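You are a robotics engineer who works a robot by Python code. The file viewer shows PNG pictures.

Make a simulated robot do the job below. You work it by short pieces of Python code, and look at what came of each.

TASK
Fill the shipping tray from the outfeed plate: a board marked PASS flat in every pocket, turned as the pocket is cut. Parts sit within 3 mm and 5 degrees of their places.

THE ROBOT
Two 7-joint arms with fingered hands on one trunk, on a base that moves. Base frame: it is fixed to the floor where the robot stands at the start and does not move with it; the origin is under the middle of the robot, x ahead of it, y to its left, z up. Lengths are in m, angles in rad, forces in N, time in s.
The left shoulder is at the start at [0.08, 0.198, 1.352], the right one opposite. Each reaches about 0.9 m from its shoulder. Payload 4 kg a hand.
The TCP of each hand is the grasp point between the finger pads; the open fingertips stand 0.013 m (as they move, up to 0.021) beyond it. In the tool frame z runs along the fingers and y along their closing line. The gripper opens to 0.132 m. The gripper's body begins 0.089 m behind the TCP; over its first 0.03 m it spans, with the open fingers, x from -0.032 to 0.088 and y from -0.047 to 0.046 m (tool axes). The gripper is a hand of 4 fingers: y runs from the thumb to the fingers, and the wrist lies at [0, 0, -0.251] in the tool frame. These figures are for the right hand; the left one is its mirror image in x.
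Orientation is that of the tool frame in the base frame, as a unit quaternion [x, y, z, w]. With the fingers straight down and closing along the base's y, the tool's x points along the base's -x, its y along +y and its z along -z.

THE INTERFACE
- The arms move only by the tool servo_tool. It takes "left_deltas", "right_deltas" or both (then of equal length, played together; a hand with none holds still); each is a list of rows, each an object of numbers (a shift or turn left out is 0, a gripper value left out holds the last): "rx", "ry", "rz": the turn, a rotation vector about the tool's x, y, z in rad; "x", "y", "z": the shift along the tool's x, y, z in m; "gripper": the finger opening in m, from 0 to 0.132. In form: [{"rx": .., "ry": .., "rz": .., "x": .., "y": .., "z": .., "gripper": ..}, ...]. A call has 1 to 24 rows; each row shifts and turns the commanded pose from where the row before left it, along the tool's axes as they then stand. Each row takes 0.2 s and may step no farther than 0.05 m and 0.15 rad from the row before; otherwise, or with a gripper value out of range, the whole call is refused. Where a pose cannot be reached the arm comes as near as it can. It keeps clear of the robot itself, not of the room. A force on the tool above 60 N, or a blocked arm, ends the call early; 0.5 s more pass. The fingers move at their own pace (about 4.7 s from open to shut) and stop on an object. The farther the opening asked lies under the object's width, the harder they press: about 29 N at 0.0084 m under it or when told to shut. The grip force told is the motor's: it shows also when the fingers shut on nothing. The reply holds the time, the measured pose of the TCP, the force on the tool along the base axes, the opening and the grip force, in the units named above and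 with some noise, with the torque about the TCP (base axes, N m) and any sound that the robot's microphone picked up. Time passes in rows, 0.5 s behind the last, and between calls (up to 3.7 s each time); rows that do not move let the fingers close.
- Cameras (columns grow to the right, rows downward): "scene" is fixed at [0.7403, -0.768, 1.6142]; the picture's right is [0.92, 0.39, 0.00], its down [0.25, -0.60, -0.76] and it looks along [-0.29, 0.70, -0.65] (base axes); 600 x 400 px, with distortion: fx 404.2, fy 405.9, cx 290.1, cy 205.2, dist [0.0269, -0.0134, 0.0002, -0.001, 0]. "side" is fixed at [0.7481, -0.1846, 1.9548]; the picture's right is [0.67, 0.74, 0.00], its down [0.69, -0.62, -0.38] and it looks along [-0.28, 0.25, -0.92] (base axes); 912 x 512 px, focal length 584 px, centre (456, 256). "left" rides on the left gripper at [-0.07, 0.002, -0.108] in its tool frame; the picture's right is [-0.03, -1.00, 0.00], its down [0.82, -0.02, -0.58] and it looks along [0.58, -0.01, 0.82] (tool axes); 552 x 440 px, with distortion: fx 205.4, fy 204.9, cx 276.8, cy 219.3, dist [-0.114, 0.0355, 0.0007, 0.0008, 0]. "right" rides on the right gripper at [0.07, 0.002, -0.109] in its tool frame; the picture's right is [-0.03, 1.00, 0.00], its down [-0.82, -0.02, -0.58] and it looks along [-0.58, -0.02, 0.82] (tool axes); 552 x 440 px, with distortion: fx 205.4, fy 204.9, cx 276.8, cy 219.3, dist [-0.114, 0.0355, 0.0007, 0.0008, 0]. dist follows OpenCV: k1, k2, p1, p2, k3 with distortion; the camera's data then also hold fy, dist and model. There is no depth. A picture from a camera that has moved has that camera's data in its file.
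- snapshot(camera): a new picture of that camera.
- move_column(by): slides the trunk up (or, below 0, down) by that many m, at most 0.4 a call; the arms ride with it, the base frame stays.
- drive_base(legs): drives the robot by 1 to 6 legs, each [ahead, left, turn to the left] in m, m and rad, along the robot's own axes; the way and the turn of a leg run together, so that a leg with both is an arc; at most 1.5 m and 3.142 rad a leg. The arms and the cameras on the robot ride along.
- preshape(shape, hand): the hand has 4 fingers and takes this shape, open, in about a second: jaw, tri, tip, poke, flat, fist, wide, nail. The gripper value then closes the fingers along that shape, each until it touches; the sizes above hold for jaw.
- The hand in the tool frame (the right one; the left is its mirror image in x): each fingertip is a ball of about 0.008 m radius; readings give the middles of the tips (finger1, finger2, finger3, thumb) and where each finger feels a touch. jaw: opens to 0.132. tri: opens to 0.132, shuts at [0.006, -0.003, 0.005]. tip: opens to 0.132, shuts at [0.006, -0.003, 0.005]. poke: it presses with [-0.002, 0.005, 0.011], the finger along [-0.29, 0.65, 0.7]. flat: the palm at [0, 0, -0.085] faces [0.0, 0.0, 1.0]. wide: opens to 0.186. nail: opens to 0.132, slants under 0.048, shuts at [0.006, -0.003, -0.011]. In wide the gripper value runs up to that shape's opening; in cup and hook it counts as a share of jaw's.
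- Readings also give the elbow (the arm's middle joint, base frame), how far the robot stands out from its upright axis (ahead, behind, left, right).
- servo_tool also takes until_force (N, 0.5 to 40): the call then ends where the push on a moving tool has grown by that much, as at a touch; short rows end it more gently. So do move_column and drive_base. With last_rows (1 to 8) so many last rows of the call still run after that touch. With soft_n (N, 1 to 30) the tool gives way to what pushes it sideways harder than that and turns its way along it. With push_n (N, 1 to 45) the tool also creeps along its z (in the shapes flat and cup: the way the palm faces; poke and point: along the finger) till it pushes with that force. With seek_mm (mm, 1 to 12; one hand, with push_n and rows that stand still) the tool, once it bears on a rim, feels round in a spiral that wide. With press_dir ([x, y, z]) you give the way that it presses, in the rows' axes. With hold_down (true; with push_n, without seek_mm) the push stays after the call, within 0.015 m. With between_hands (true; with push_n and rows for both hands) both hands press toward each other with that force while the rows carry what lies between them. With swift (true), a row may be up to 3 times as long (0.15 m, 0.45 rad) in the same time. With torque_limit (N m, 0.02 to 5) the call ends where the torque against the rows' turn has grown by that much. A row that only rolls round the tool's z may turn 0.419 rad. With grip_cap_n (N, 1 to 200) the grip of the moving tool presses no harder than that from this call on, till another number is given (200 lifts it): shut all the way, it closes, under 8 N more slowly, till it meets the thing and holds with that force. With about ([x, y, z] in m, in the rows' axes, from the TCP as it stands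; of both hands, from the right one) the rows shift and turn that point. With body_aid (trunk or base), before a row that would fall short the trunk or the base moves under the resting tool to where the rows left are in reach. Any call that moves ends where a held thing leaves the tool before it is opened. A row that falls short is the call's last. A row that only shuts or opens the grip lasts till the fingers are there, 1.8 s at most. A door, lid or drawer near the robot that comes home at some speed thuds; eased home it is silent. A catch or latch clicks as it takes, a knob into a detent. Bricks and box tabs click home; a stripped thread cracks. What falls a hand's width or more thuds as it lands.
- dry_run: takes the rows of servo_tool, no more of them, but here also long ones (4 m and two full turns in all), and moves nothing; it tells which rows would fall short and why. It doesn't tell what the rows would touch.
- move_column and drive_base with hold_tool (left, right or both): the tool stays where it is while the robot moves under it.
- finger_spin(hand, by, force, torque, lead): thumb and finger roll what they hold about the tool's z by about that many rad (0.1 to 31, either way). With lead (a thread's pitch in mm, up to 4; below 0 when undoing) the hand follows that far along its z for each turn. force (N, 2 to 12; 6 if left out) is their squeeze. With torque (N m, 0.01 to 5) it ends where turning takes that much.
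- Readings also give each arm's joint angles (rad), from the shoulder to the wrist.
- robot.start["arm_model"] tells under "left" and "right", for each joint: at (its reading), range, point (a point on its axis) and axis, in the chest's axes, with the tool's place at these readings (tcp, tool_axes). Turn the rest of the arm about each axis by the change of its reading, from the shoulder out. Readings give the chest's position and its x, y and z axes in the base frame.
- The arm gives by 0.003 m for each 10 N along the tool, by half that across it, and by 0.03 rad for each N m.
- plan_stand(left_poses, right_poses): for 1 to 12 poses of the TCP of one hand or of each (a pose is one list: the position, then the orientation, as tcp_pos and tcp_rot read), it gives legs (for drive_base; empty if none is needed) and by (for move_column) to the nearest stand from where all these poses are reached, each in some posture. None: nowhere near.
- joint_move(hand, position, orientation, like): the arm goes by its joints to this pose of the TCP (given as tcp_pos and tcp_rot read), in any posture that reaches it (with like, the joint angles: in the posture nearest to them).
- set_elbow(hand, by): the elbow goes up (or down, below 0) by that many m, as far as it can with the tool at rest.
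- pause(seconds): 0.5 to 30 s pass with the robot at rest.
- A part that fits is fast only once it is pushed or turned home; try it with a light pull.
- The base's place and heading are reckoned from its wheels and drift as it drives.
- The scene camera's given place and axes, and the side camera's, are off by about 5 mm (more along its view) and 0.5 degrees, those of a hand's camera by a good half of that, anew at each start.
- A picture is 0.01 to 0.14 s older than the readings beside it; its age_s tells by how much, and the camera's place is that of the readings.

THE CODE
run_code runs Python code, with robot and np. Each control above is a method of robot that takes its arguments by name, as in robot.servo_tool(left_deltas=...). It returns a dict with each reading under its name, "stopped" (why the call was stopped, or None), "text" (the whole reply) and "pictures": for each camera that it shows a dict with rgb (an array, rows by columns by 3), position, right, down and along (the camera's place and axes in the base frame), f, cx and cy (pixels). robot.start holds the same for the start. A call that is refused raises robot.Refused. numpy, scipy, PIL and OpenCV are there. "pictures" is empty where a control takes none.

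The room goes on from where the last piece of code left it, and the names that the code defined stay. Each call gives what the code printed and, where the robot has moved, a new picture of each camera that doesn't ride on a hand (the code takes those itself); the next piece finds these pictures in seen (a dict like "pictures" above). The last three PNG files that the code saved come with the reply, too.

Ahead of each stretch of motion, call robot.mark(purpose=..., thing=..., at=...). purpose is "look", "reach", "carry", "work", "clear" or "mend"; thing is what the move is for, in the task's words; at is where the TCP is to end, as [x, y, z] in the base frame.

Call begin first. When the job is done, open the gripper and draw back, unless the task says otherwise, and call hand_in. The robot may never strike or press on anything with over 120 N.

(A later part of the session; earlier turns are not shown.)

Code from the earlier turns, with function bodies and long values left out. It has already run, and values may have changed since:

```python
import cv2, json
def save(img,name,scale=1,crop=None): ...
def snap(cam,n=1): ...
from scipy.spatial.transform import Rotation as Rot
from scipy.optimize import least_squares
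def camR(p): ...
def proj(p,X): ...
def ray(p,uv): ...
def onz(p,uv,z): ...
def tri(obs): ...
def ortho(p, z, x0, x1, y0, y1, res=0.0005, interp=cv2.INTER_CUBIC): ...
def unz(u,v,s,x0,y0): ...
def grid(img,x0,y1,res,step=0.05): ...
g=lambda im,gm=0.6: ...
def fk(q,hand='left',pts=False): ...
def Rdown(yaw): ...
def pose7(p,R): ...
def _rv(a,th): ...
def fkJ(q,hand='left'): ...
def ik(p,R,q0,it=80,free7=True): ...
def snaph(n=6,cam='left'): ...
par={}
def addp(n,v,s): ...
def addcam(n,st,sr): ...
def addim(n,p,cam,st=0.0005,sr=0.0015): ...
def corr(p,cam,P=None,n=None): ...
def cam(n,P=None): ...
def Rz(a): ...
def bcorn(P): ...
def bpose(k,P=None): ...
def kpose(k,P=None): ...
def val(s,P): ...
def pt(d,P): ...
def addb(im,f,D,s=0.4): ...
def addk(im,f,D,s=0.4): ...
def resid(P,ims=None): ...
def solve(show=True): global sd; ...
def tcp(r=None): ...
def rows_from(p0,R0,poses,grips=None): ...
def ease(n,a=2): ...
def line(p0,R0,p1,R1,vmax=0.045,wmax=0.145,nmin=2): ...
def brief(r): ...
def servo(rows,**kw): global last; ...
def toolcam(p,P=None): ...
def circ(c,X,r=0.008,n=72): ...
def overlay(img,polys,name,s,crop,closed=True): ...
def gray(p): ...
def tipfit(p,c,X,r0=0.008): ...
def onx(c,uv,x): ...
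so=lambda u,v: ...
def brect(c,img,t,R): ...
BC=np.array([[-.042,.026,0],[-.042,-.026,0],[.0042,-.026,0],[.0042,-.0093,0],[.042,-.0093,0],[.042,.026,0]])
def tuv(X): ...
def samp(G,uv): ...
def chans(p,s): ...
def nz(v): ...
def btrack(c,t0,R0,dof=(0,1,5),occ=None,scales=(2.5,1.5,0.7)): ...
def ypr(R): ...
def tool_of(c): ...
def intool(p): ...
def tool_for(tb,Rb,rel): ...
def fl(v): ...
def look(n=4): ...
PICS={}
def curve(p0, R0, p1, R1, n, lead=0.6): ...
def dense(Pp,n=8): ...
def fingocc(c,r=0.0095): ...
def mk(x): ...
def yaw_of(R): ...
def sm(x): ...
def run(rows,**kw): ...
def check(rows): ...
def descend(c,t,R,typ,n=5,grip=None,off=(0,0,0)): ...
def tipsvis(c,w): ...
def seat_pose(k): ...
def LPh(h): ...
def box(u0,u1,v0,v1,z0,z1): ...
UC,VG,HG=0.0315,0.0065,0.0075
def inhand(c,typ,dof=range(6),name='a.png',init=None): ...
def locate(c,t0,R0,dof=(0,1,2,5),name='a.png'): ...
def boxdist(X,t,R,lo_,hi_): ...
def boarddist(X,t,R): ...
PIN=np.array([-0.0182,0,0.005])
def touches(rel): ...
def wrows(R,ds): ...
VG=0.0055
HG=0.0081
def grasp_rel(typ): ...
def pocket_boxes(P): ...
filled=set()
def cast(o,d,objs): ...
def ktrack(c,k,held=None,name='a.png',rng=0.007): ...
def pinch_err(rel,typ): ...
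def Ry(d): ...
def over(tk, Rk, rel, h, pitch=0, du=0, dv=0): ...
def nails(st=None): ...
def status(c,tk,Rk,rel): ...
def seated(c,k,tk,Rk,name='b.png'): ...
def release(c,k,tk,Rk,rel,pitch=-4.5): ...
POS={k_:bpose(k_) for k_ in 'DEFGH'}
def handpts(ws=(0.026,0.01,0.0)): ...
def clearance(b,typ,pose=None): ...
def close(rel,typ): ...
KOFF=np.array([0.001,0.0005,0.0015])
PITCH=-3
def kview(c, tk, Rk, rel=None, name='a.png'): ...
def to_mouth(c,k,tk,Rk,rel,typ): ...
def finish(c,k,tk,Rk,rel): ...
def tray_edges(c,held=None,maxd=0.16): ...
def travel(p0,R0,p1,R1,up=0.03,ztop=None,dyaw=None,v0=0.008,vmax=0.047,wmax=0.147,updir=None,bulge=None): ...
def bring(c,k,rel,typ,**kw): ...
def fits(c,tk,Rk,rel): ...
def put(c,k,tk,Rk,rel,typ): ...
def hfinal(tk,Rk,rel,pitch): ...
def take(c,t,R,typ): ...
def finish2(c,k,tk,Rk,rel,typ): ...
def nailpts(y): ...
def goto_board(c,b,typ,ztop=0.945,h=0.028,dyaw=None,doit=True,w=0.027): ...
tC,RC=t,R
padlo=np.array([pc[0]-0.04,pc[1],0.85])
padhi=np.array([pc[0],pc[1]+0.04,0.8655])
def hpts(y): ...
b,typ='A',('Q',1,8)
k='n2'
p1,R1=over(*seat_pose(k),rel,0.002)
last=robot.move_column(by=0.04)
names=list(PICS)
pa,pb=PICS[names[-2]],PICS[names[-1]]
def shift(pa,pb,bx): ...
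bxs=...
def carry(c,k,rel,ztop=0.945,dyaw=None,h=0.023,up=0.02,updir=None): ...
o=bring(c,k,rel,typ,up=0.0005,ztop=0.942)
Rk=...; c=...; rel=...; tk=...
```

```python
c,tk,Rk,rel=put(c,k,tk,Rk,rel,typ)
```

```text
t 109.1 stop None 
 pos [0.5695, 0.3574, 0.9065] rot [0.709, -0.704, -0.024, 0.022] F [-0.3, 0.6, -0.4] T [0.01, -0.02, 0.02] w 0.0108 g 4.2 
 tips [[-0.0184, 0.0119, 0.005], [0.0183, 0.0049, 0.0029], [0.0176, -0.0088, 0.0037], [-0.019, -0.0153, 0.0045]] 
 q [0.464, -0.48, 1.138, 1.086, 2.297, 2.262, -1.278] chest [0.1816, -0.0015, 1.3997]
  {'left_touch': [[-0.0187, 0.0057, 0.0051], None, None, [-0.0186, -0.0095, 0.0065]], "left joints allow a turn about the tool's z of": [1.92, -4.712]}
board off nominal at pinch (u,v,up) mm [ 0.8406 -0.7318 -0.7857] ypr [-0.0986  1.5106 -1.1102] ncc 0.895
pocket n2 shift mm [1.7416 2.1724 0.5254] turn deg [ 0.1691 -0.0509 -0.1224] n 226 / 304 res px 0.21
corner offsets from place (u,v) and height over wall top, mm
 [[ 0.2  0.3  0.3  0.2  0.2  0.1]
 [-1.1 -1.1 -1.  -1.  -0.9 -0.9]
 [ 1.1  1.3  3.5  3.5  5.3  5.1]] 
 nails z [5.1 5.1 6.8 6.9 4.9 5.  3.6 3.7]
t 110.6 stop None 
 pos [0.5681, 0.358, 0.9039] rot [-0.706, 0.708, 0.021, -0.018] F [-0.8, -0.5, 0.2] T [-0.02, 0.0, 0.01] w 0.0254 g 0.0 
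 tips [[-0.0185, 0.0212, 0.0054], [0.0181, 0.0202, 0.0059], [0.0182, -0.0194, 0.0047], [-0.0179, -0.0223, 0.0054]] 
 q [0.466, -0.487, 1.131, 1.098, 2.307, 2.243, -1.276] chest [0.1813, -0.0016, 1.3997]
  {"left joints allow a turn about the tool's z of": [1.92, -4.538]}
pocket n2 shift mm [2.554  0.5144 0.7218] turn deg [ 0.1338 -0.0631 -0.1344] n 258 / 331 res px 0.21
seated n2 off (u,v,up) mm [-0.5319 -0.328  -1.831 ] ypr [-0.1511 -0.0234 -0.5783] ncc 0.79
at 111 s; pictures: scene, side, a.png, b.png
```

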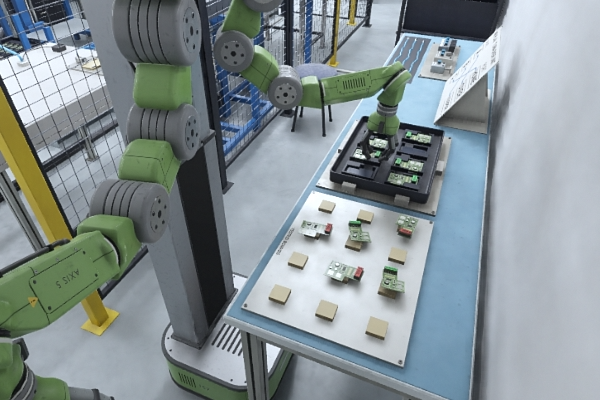

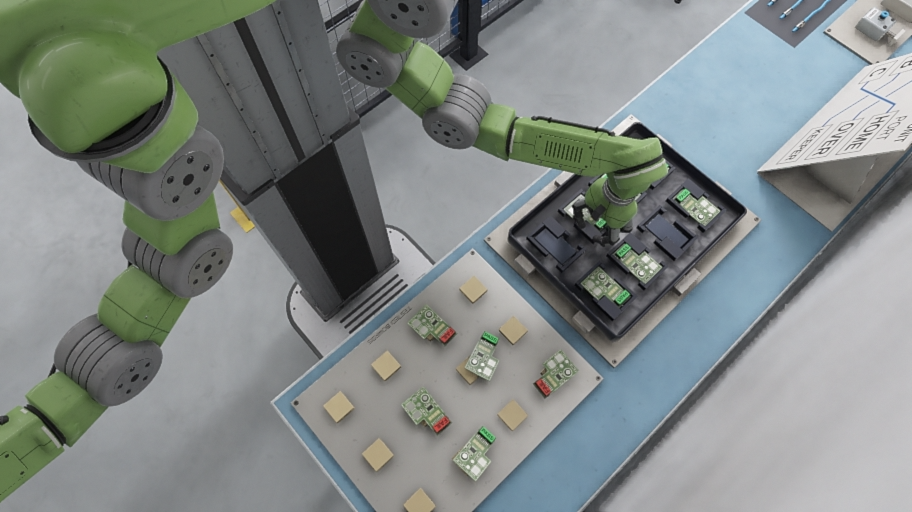

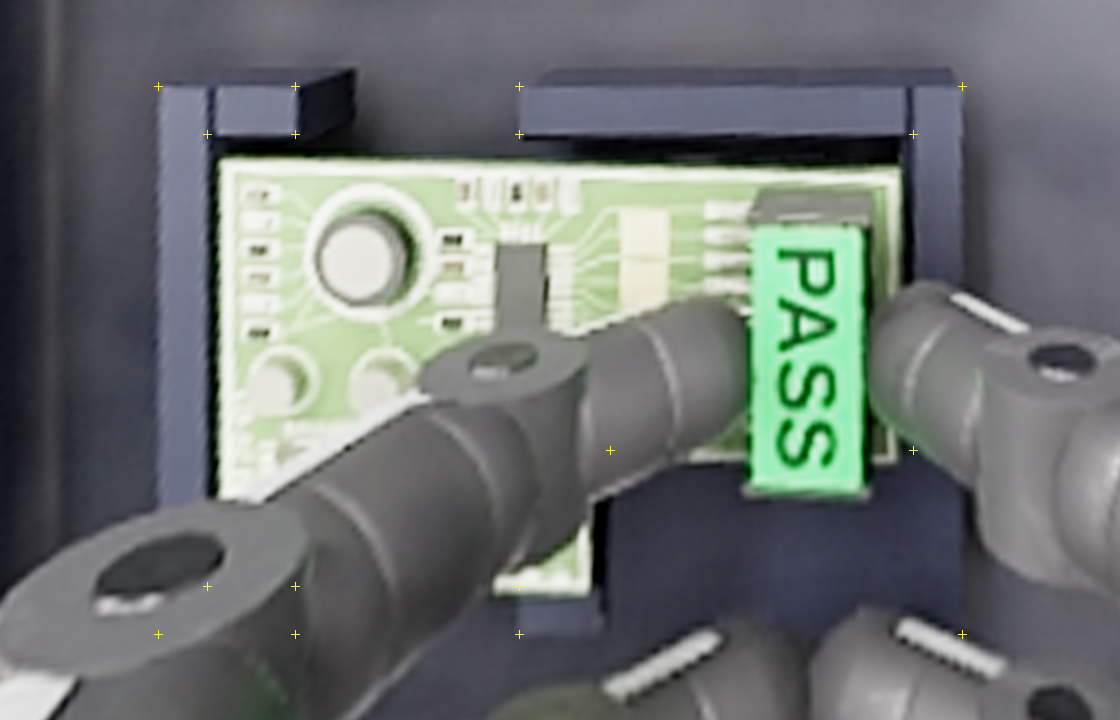

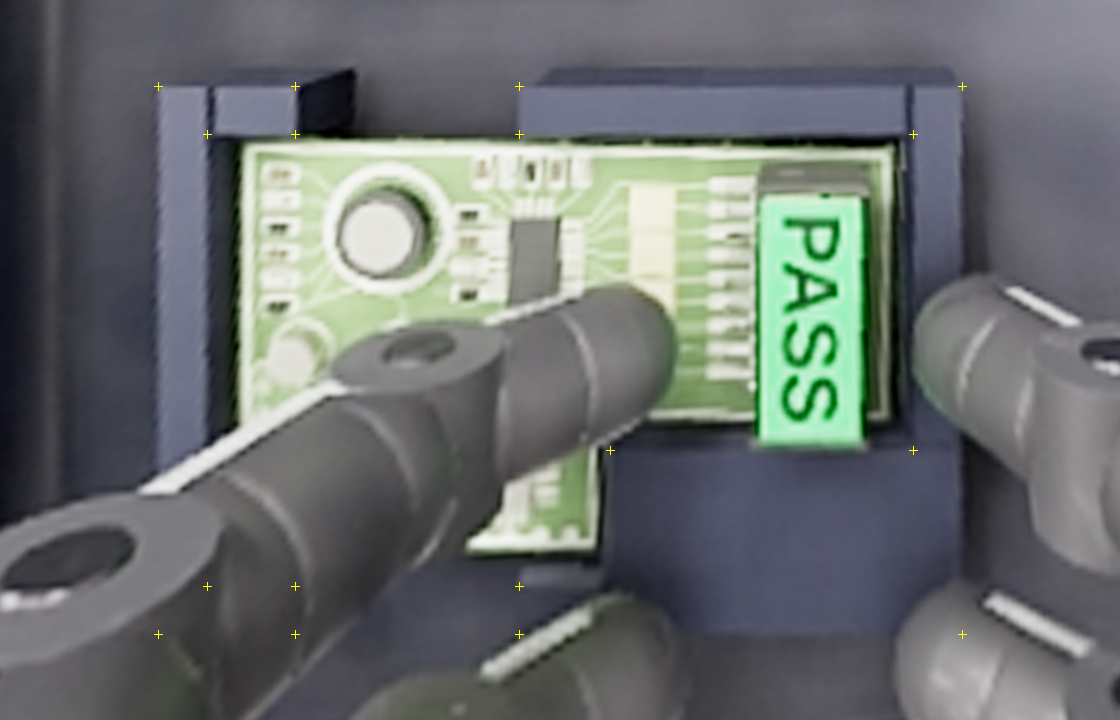

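```python
print(PIN,UC,VG,HG); print(POS['C'],ypr(POS['C'][1]),POS['F'],ypr(POS['F'][1]),padlo,padhi)
save(seen['side']['rgb'],'a.png',6,(420,300,560,500))
save(seen['scene']['rgb'],'b.png',8,(320,200,430,310))
```

```text
[-0.0182  0.      0.005 ] 0.0315 0.0055 0.0081
(array([0.6086, 0.0227, 0.8664]), array([[-0.3604, -0.9328,  0.0062],
       [ 0.9097, -0.35  ,  0.2235],
       [-0.2063,  0.0862,  0.9747]])) [111.6148  11.9039   5.0557] (array([ 0.7253, -0.1067,  0.8709]), array([[-0.1191, -0.9928, -0.0141],
       [ 0.933 , -0.1168,  0.3403],
       [-0.3395,  0.0274,  0.9402]])) [97.2772 19.8435  1.6686] [0.5837 0.0741 0.85  ] [0.6237 0.1141 0.8655]
at 111 s; pictures: a.png, b.png
```

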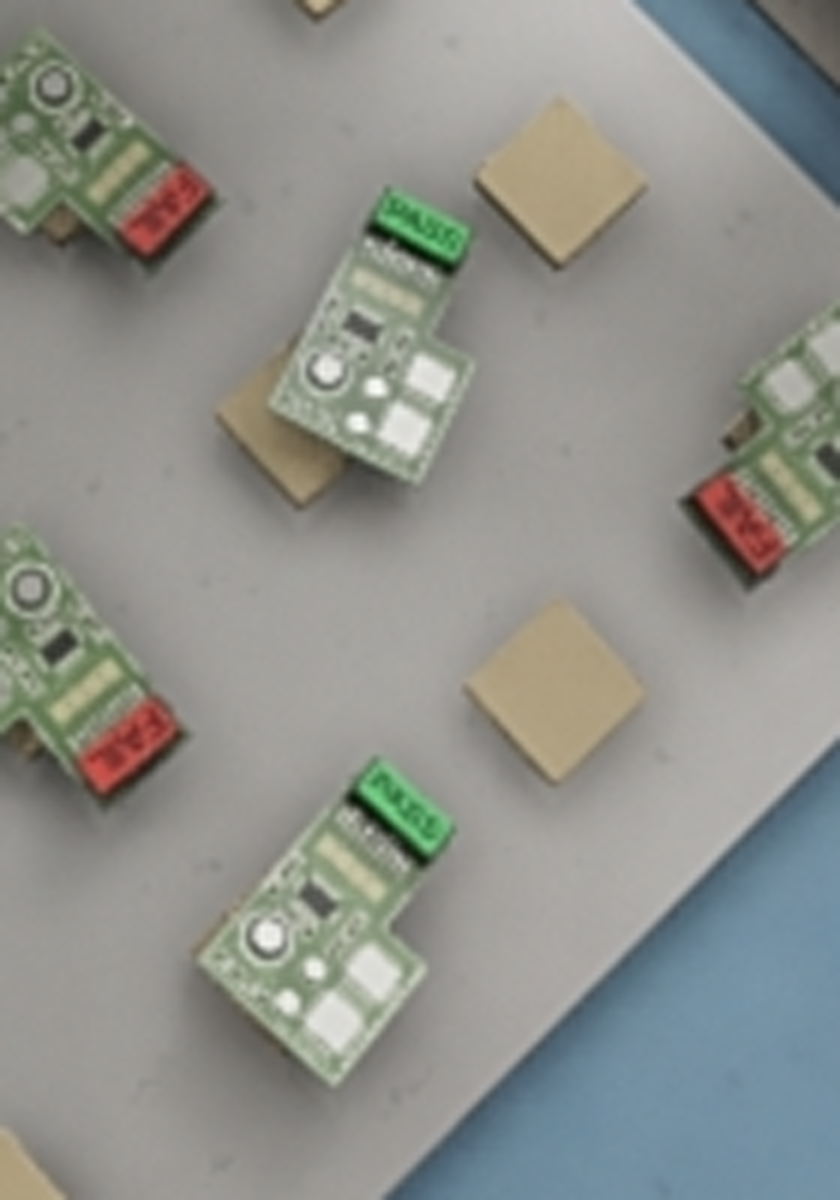

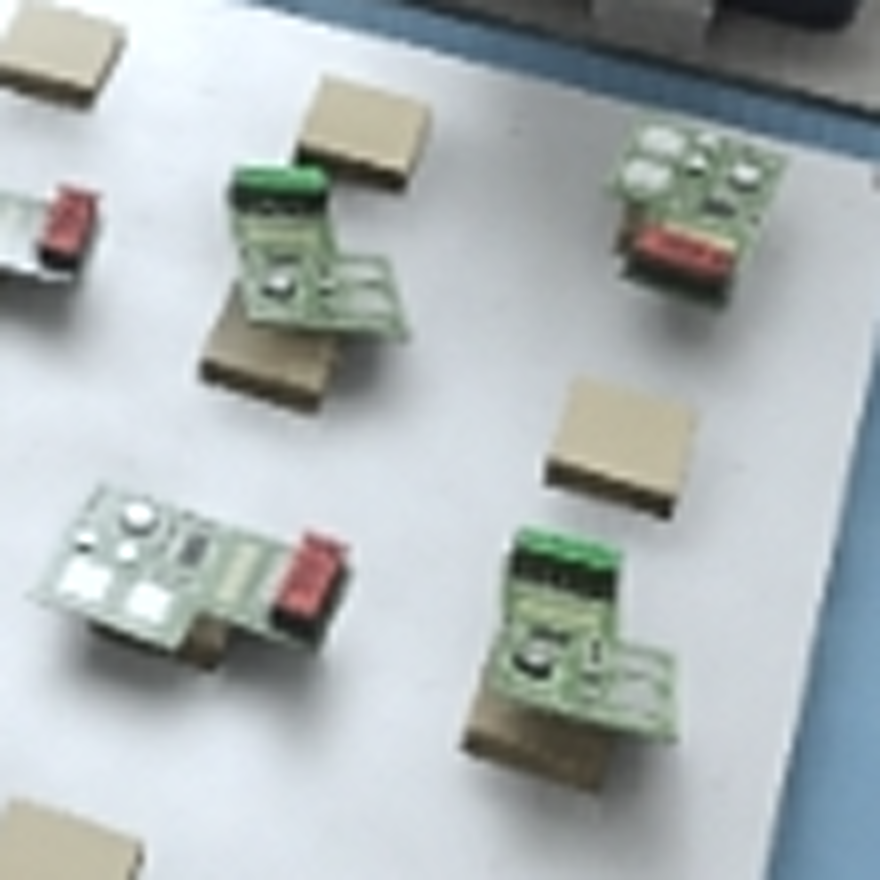

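```python
print(PITCH)
print(tC,ypr(RC))
for sl in (4,6,8):
  for vg in (0.0085,0.0105,0.0125,0.0145):
    VG=vg; ty=('P',0,sl); p,R=tool_for(tC,RC,grasp_rel(ty)); out=[]
    for y in (0.019,0.015):
        X,r,sx=hpts(y); X=X@R.T+p
        out+=[(boxdist(X,np.zeros(3),np.eye(3),padlo,padhi)-r).min()*1000,(X[:,2]-r).min()*1000-855.3]
    print(sl,vg,np.round(out,1),p,np.degrees(yaw_of(R)))
VG=0.0055
```

```text
-3
[0.6064 0.0203 0.8659] [111.554   13.1246   3.8156]
4 0.0085 [-1.5 -3.4 -0.9 -2.2] [0.5698 0.0429 0.8731] 20.686392573984122
4 0.0105 [ 0.4 -3.2  0.9 -2.1] [0.568  0.0422 0.8733] 20.686392573984122
4 0.0125 [ 2.4 -3.1  2.8 -1.9] [0.5661 0.0414 0.8734] 20.686392573984122
4 0.0145 [ 4.4 -3.   4.5 -1.8] [0.5642 0.0407 0.8735] 20.686392573984122
6 0.0085 [-1.5 -3.9 -1.2 -2.6] [0.5698 0.043  0.8731] 20.686392573984122
6 0.0105 [ 0.5 -3.8  0.6 -2.5] [0.5679 0.0423 0.8732] 20.686392573984122
6 0.0125 [ 2.4 -3.7  2.4 -2.4] [0.5661 0.0416 0.8733] 20.686392573984122
6 0.0145 [ 4.4 -3.6  4.1 -2.2] [0.5642 0.0409 0.8735] 20.686392573984122
8 0.0085 [-1.4 -4.5 -1.5 -3.1] [0.5697 0.0432 0.873 ] 20.686392573984122
8 0.0105 [ 0.6 -4.4  0.2 -2.9] [0.5679 0.0425 0.8731] 20.686392573984122
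8 0.0125 [ 2.5 -4.2  2.  -2.8] [0.566  0.0418 0.8733] 20.686392573984122
8 0.0145 [ 4.5 -4.1  3.8 -2.7] [0.5641 0.0411 0.8734] 20.686392573984122
at 111 s; pictures: none, as the robot has not moved
```

```python
b='C'; VG=0.012; typ=('P',0,5); k='n1'
p0,R0=tool_of(c); pg,R1=tool_for(*POS[b],grasp_rel(typ)); p1=pg+POS[b][1][:,2]*0.03
ps=travel(p0,R0,p1,R1,up=0.018,ztop=0.945)
for p_,R_ in ps: print(p_, round(np.degrees(yaw_of(R_)),1))
X,r,sx=hpts(0.02)
print('min over rim',min(((X@R_.T+p_)[:,2]-r).min() for p_,R_ in ps if 0.16<p_[1]<0.25))
if goto_board(c,b,typ,h=0.03,w=0.022):
    c=look(6); t,R,q=locate(c,*POS[b],dof=range(6)); save(c['rgb'],'b.png',3,(0,0,552,400))
```

```text
[0.57   0.3584 0.9105] 89.9
[0.57   0.3573 0.9245] 89.6
[0.5699 0.3409 0.9376] 86.0
[0.5698 0.3105 0.944 ] 79.2
[0.5698 0.2778 0.945 ] 71.9
[0.5697 0.2451 0.945 ] 64.5
[0.5696 0.2124 0.945 ] 57.2
[0.5695 0.1796 0.9443] 49.8
[0.5694 0.1469 0.9401] 42.4
[0.5693 0.1142 0.9318] 35.0
[0.5693 0.0837 0.9205] 28.1
[0.5692 0.0635 0.9111] 23.5
[0.5692 0.0508 0.9044] 20.6
min over rim 0.9258922045404764
clear {'X2': 0.0152} plate -0.0021
13 rows
t 112.7 stop stopped in row 7 (left hand): the arm was blocked (arm near the robot's body); the commanded pose is now the measured one 
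 pos [0.5688, 0.2685, 0.9492] rot [-0.572, 0.82, -0.024, 0.007] F [-0.5, 0.5, -0.1] T [0.0, 0.0, -0.02] w 0.0222 g 0.3 
 tips [[-0.0177, 0.0187, 0.0042], [0.0181, 0.0185, 0.0043], [0.0176, -0.0192, 0.005], [-0.0189, -0.0193, 0.005]] 
 q [0.264, -0.696, 1.215, 1.375, 2.293, 2.374, -1.492] chest [0.1828, -0.0012, 1.394]
  {"left joints allow a turn about the tool's z of": [0.0, -4.887], 'stops so far': 1, 'stopped in row 7 (left hand)': "the arm was blocked (arm near the robot's body); the commanded pose is now the measured one"}
board [  14.7073 -206.9269 -114.5367] [106.2664   5.1399 -49.6683] ncc 0.17872077
at 113 s; pictures: scene, side, a.png, b.png
```

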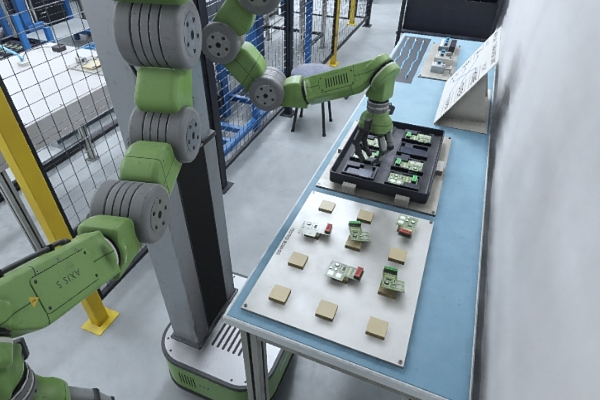

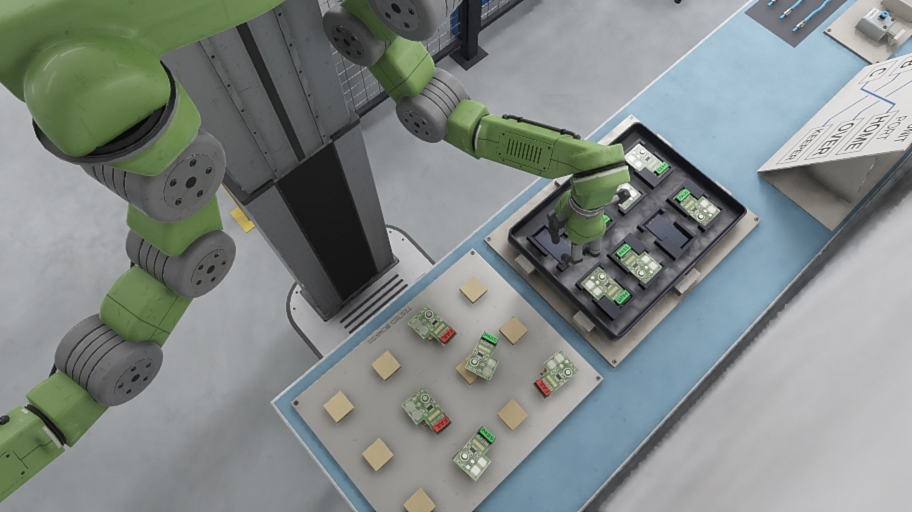

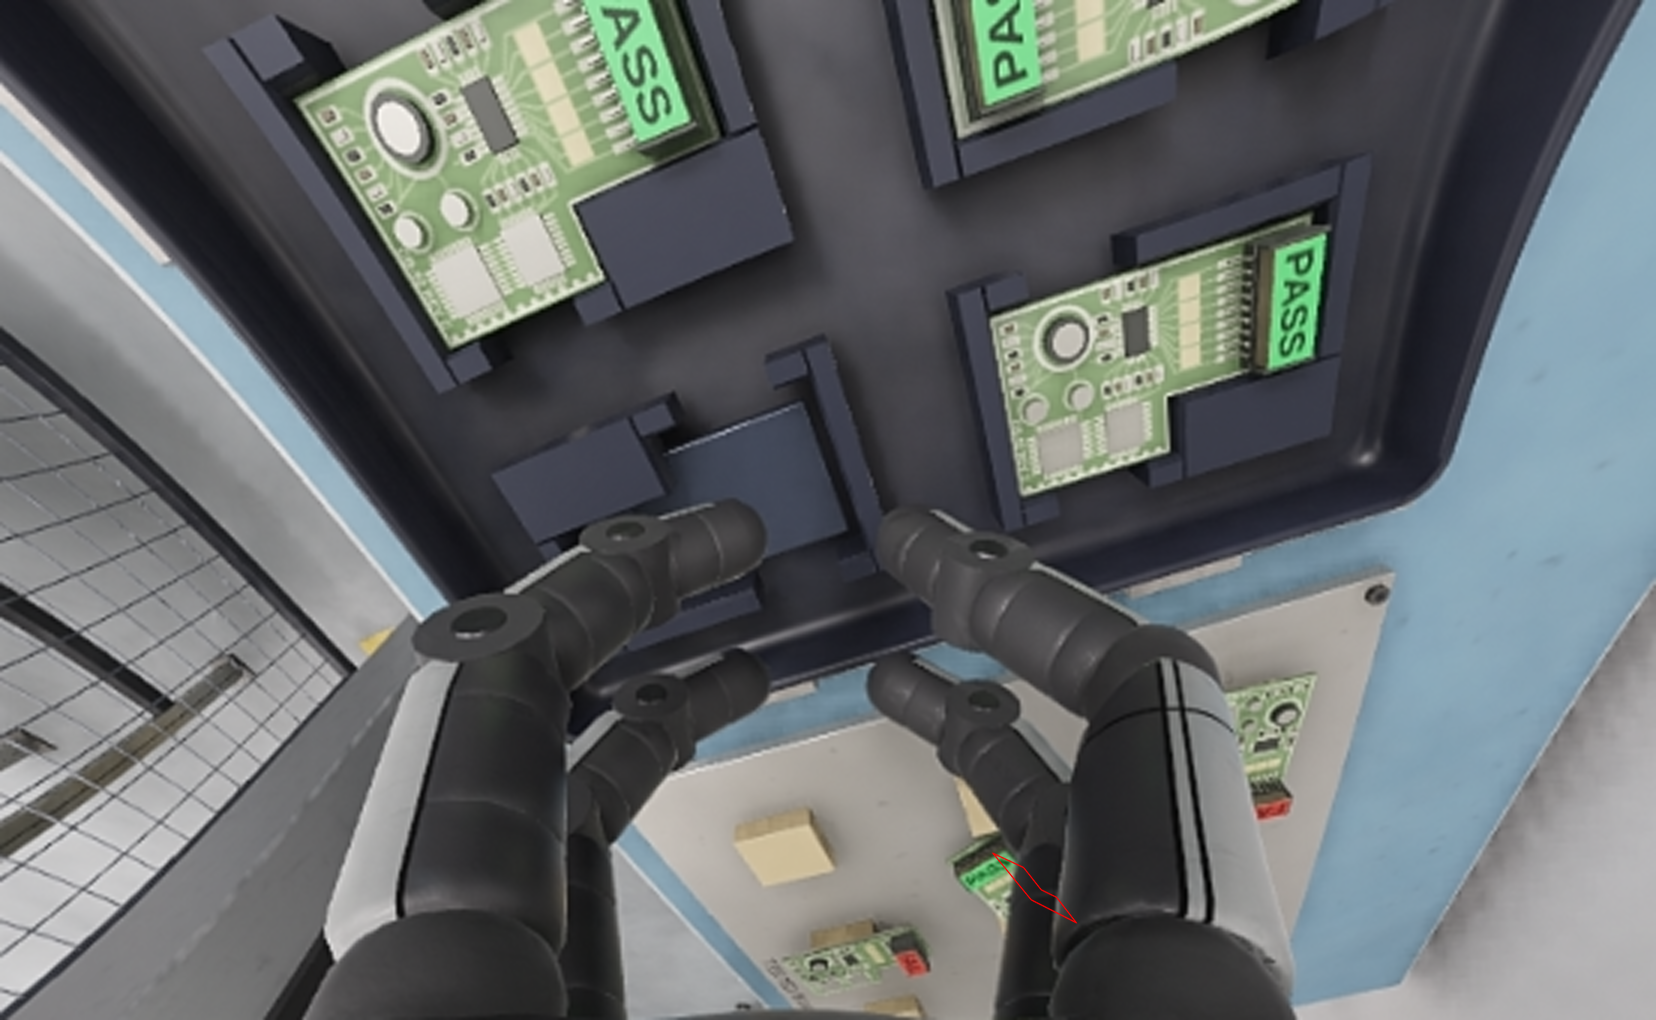

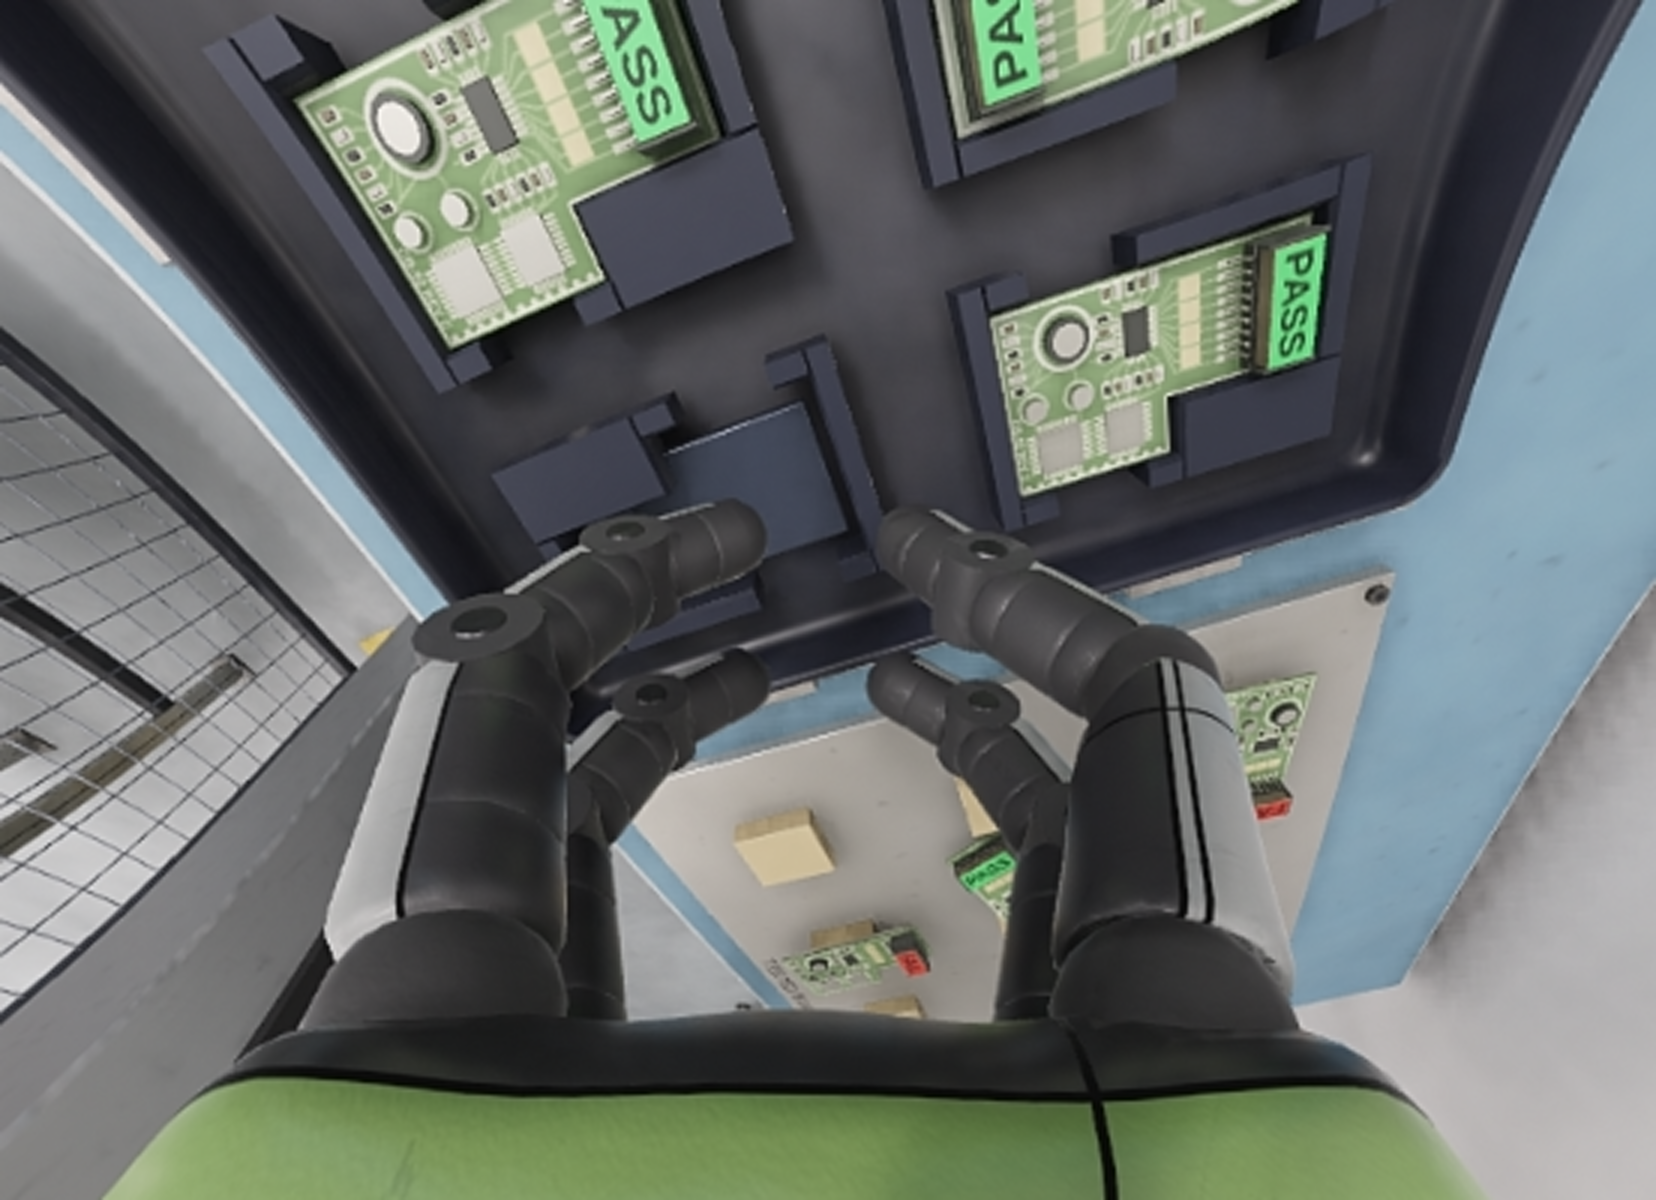

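```python
print(last['text'])
am=robot.start['arm_model']['left']; print(am)
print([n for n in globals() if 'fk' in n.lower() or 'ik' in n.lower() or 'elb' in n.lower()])
```

```text
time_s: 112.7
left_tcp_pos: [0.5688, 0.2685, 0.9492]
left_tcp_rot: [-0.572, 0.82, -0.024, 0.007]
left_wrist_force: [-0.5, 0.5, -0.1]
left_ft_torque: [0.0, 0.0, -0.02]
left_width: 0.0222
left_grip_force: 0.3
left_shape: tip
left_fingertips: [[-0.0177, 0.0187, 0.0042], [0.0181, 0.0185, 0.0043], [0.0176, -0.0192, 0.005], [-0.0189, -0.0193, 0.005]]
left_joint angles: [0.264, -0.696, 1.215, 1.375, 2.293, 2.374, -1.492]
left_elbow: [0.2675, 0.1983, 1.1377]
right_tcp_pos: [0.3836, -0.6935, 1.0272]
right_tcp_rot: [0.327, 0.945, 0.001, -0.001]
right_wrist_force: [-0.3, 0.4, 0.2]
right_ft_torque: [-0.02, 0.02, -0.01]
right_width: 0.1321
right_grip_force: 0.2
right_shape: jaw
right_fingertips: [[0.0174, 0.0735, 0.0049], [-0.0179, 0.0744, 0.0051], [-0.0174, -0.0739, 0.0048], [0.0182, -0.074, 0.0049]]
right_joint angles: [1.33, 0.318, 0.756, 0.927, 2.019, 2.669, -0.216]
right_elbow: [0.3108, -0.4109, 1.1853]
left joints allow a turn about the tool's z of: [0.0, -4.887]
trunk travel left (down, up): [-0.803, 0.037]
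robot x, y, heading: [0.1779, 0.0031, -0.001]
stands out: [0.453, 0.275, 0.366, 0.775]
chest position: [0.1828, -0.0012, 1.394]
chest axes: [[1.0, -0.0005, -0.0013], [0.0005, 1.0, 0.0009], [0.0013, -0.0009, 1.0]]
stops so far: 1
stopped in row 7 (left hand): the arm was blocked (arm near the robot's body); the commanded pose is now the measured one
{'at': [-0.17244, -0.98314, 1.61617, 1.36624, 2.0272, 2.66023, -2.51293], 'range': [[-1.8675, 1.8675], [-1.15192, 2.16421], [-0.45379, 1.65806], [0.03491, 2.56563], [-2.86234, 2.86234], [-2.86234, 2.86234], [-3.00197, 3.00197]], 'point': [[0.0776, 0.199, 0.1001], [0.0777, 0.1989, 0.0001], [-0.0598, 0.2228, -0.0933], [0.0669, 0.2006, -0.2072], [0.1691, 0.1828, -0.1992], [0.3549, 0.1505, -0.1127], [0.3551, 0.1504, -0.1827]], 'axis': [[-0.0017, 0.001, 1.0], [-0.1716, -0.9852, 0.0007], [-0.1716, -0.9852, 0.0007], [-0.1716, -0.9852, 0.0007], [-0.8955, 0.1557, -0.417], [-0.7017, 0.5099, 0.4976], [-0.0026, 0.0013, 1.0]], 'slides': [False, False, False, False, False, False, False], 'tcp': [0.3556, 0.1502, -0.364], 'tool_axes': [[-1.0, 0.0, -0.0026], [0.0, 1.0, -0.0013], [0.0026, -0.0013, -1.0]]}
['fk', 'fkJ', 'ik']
at 113 s; pictures: none, as the robot has not moved
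```

```python
p0,R0=tool_of(c); print(p0)
for bl in (0,0.02,0.04):
    ps=travel(p0,R0,p1,R1,up=0.0005,ztop=p0[2],bulge=bl); rows=rows_from(p0,R0,ps+[(pg,R1)])
    print(bl,robot.dry_run(left_deltas=rows)['text'])
```

```text
[0.5699 0.2682 0.9461]
0 every row is in reach
left fingertips at the last pose, as now bent (base frame): [[0.578, 0.066, 0.866], [0.545, 0.054, 0.869], [0.558, 0.02, 0.88], [0.593, 0.033, 0.877]]
0.02 every row is in reach
left fingertips at the last pose, as now bent (base frame): [[0.578, 0.066, 0.866], [0.545, 0.053, 0.869], [0.558, 0.02, 0.88], [0.593, 0.033, 0.877]]
0.04 every row is in reach
left fingertips at the last pose, as now bent (base frame): [[0.578, 0.066, 0.866], [0.545, 0.053, 0.869], [0.558, 0.02, 0.88], [0.593, 0.033, 0.877]]
at 113 s; pictures: scene, side
```

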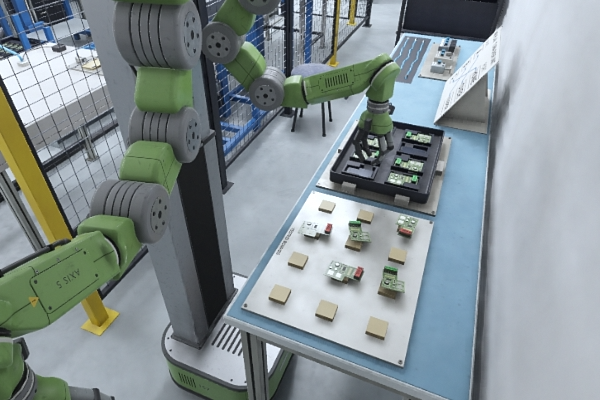

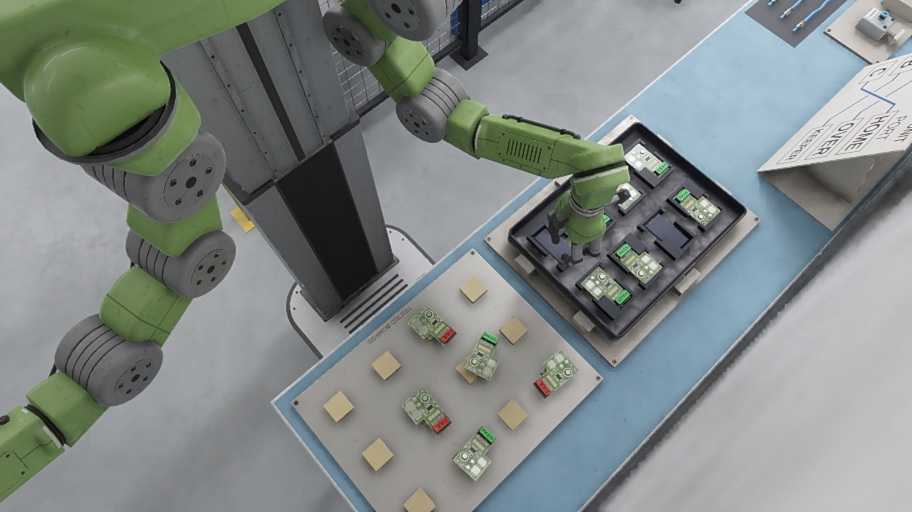

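```python
q=np.array(last['left_joint angles']); ch=np.array(last['chest position'])
T,A,P=fk(q,pts=True); print(T+ch,'\n',P)
T,A,P=fk([0.466,-0.487,1.131,1.098,2.307,2.243,-1.276],pts=True); print(P[2],P[3])
tk,Rk=seat_pose('n1'); pn,Rn=over(tk+KOFF,Rk,grasp_rel(typ),0.023); print(pn,np.degrees(yaw_of(Rn)))
def fam(p,R,q0,ch=ch):
    for q3 in (0.2,0.4,0.6,0.8,1.0,1.2,1.4,1.6):
        def F(x):
            qq=np.r_[x[:2],q3,x[2:]]; T,A=fk(qq); return np.r_[T+ch-p,0.3*Rot.from_matrix(R@A.T).as_rotvec()]
        r=least_squares(F,np.delete(q0,2)); qq=np.r_[r.x[:2],q3,r.x[2:]]; P=fk(qq,pts=True)[2]
        print(np.round(qq,2),'err %.4f'%np.linalg.norm(r.fun),'j3',P[2].round(3),'elbow',P[3].round(3))
fam(pn,Rn,q); print(); fam(p0,R0,q); print(); fam(pg,R1,q)
ps=travel(p0,R0,pn,Rn,up=0.0005,ztop=p0[2],bulge=0); print(robot.dry_run(left_deltas=rows_from(p0,R0,ps))['text'])
```

```text
[0.5681 0.2695 0.9494] 
 [[ 0.0776  0.199   0.1001]
 [ 0.0777  0.1989  0.0001]
 [-0.026   0.1707 -0.129 ]
 [ 0.0849  0.2004 -0.2568]
 [ 0.1853  0.2275 -0.2598]
 [ 0.3751  0.2789 -0.1937]
 [ 0.378   0.2766 -0.2636]]
[ 0.0078  0.1634 -0.1484] [ 0.1238  0.2215 -0.261 ]
[0.5067 0.2483 0.9214] 90.11099342063558
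[ 0.22 -0.39  0.2   2.22  1.04  3.73 -2.33] err 0.0000 j3 [ 0.016  0.185 -0.156] elbow [ 0.021  0.185 -0.327]
[ 0.22 -0.5   0.4   2.11  2.19  2.48 -1.18] err 0.0000 j3 [-0.001  0.181 -0.147] elbow [ 0.017  0.185 -0.318]
[ 0.22 -0.62  0.6   1.98  2.25  2.4  -1.12] err 0.0000 j3 [-0.018  0.177 -0.136] elbow [ 0.014  0.184 -0.305]
[ 0.22 -0.75  0.8   1.86  2.32  2.3  -1.06] err 0.0000 j3 [-0.034  0.173 -0.123] elbow [ 0.01   0.183 -0.289]
[ 0.22 -0.88  1.    1.72  2.39  2.19 -0.99] err 0.0000 j3 [-0.048  0.17  -0.107] elbow [ 0.006  0.182 -0.269]
[ 0.22 -1.02  1.2   1.58  2.46  2.08 -0.92] err 0.0000 j3 [-0.061  0.167 -0.089] elbow [ 0.003  0.182 -0.247]
[ 0.22 -1.15  1.4   1.44  2.52  1.96 -0.86] err 0.0000 j3 [-0.072  0.165 -0.068] elbow [ 0.002  0.181 -0.222]
[ 0.22 -1.29  1.6   1.29  2.58  1.83 -0.8 ] err 0.0000 j3 [-0.08   0.163 -0.046] elbow [ 0.004  0.182 -0.195]

[ 0.26 -0.12  0.2   2.05  1.61  3.14 -2.16] err 0.0035 j3 [ 0.059  0.194 -0.167] elbow [ 0.108  0.206 -0.331]
[ 0.26 -0.22  0.4   1.93  1.79  2.97 -1.98] err 0.0000 j3 [ 0.043  0.19  -0.164] elbow [ 0.107  0.206 -0.323]
[ 0.26 -0.33  0.6   1.8   1.27  3.5  -2.5 ] err 0.0000 j3 [ 0.025  0.185 -0.159] elbow [ 0.102  0.205 -0.311]
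[ 0.26 -0.45  0.8   1.67  2.09  2.64 -1.69] err 0.0000 j3 [ 0.008  0.18  -0.151] elbow [ 0.097  0.203 -0.297]
[ 0.26 -0.56  1.    1.52  2.2   2.5  -1.58] err 0.0000 j3 [-0.009  0.176 -0.142] elbow [ 0.091  0.202 -0.279]
[ 0.26 -0.68  1.2   1.37  2.29  2.37 -1.48] err 0.0000 j3 [-0.024  0.172 -0.13 ] elbow [ 0.087  0.201 -0.258]
[ 0.26 -0.8   1.4   1.21  2.38  2.24 -1.4 ] err 0.0000 j3 [-0.038  0.168 -0.117] elbow [ 0.083  0.2   -0.235]
[ 0.26 -0.91  1.6   1.04  2.46  2.1  -1.32] err 0.0000 j3 [-0.05   0.165 -0.104] elbow [ 0.081  0.199 -0.21 ]

[-0.25 -0.18  0.2   1.84  2.67  2.18 -1.64] err 0.0000 j3 [ 0.049  0.206 -0.165] elbow [ 0.087  0.196 -0.332]
[-0.25 -0.29  0.4   1.72  2.7   2.14 -1.62] err 0.0000 j3 [ 0.032  0.211 -0.161] elbow [ 0.085  0.197 -0.324]
[-0.25 -0.39  0.6   1.58  2.73  2.08 -1.6 ] err 0.0000 j3 [ 0.016  0.215 -0.155] elbow [ 0.084  0.197 -0.312]
[-0.25 -0.5   0.8   1.44  2.77  2.01 -1.58] err 0.0000 j3 [ 0.001  0.219 -0.148] elbow [ 0.083  0.197 -0.297]
[-0.25 -0.6   1.    1.28  2.81  1.93 -1.55] err 0.0000 j3 [-0.014  0.222 -0.139] elbow [ 0.082  0.198 -0.279]
[-0.25 -0.7   1.2   1.11  2.85  1.84 -1.53] err 0.0000 j3 [-0.026  0.226 -0.129] elbow [ 0.083  0.197 -0.259]
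[-0.25 -0.79  1.4   0.93  2.9   1.74 -1.5 ] err 0.0000 j3 [-0.037  0.228 -0.119] elbow [ 0.085  0.197 -0.235]
[-0.25 -0.86  1.6   0.72  2.95  1.63 -1.48] err 0.0000 j3 [-0.045  0.23  -0.11 ] elbow [ 0.09   0.196 -0.209]
every row is in reach
left fingertips at the last pose, as now bent (base frame): [[0.487, 0.267, 0.917], [0.487, 0.231, 0.917], [0.525, 0.231, 0.92], [0.525, 0.268, 0.92]]
at 113 s; pictures: scene, side
```

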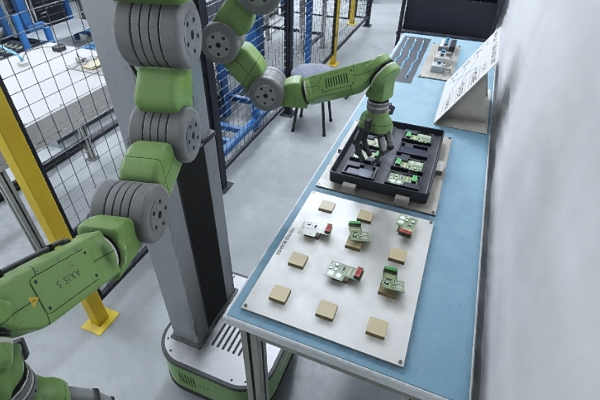

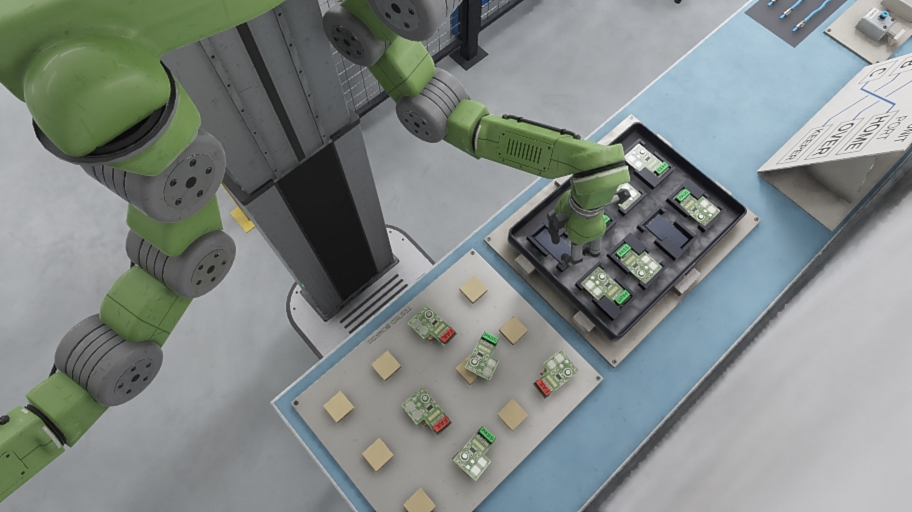

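```python
robot.mark(purpose='mend',thing='room for the arm beside the trunk, for the near pocket',at=fl(p0))
last=robot.drive_base(legs=[[0,0.045,0]],hold_tool='left'); print(last['text'])
c=look(6); print(KOFF); tk,Rk=ktrack(c,'n1',name=None)
ps=travel(*tool_of(c),p1,R1,up=0.0005,ztop=p0[2],bulge=0.01); print(robot.dry_run(left_deltas=rows_from(*tool_of(c),ps+[(pg,R1)]))['text'])
```

```text
time_s: 114.2
left_tcp_pos: [0.5685, 0.2689, 0.9491]
left_tcp_rot: [-0.573, 0.819, -0.024, 0.007]
left_wrist_force: [0.0, 0.4, 0.9]
left_ft_torque: [-0.03, 0.03, 0.02]
left_width: 0.0222
left_grip_force: 0.1
left_shape: tip
left_fingertips: [[-0.0177, 0.0187, 0.0042], [0.0181, 0.0185, 0.0043], [0.0176, -0.0192, 0.005], [-0.0189, -0.0193, 0.005]]
left_joint angles: [0.239, -0.702, 1.211, 1.386, 2.292, 2.374, -1.468]
left_elbow: [0.2666, 0.207, 1.1394]
right_tcp_pos: [0.3828, -0.6854, 1.0282]
right_tcp_rot: [0.327, 0.945, 0.0, -0.001]
right_wrist_force: [-0.7, 0.6, 0.7]
right_ft_torque: [0.0, 0.02, -0.04]
right_width: 0.1321
right_grip_force: 0.0
right_shape: jaw
right_fingertips: [[0.0174, 0.0735, 0.0049], [-0.0179, 0.0744, 0.0051], [-0.0174, -0.0739, 0.0048], [0.0182, -0.074, 0.0049]]
right_joint angles: [1.33, 0.318, 0.757, 0.927, 2.019, 2.669, -0.216]
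right_elbow: [0.3133, -0.4019, 1.1855]
trunk travel left (down, up): [-0.803, 0.037]
robot x, y, heading: [0.182, 0.0044, 0.002]
stands out: [0.452, 0.275, 0.358, 0.775]
chest position: [0.1825, 0.0076, 1.3934]
chest axes: [[1.0, -0.0007, -0.0009], [0.0007, 1.0, 0.0006], [0.0009, -0.0006, 1.0]]
stops so far: 1
cut short: leg 1
[0.001  0.0005 0.0015]
pocket n1 shift mm [ 1.4502 -0.1247  1.6281] turn deg [ 0.0198 -0.0242 -0.0549] n 172 / 215 res px 0.15
every row is in reach
left fingertips at the last pose, as now bent (base frame): [[0.578, 0.065, 0.866], [0.545, 0.053, 0.869], [0.558, 0.019, 0.88], [0.593, 0.032, 0.877]]
at 114 s; pictures: scene, side
```

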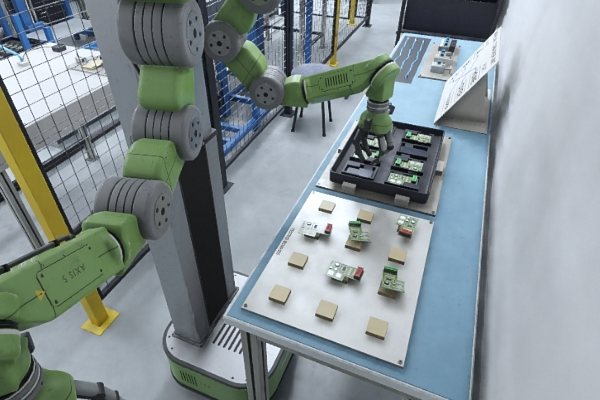

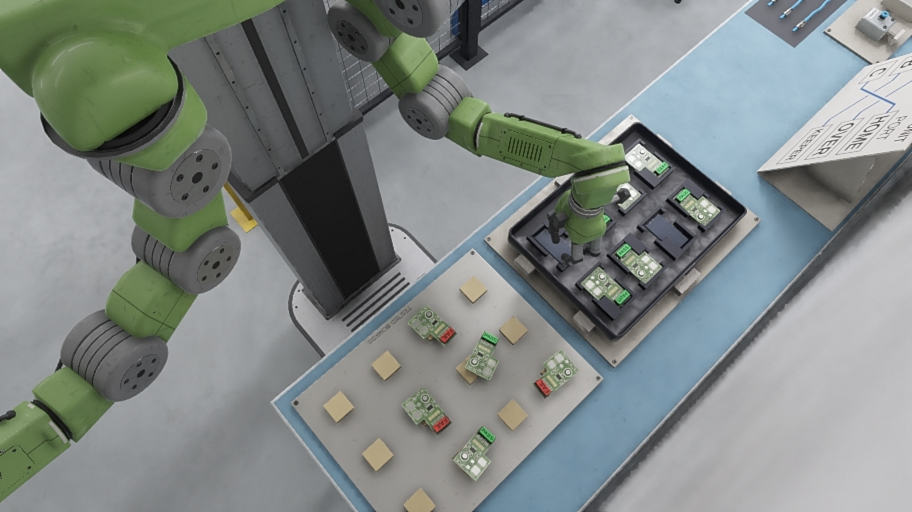

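```python
print({k_:v for k_,v in last.items() if k_ not in('text','pictures') and not k_.startswith(('left_','right_'))})
print(robot.plan_stand(left_poses=[fl(pn)+fl(Rot.from_matrix(Rn).as_quat()),fl(pg)+fl(Rot.from_matrix(R1).as_quat())]))
save(seen['scene']['rgb'],'a.png',3,(60,0,460,400))
save(seen['side']['rgb'],'b.png',3,(180,0,620,400))
```

```text
{'stopped': None, 'time_s': 114.2, 'trunk travel left (down, up)': [-0.803, 0.037], 'robot x, y, heading': [0.182, 0.0044, 0.002], 'stands out': [0.452, 0.275, 0.358, 0.775], 'chest position': [0.1825, 0.0076, 1.3934], 'chest axes': [[1.0, -0.0007, -0.0009], [0.0007, 1.0, 0.0006], [0.0009, -0.0006, 1.0]], 'stops so far': 1, 'cut short': 'leg 1'}
{'stopped': None, 'text': 'legs: []\nby: 0.0', 'legs': [], 'by': 0.0, 'pictures': {}}
at 114 s; pictures: scene, side, a.png, b.png
```

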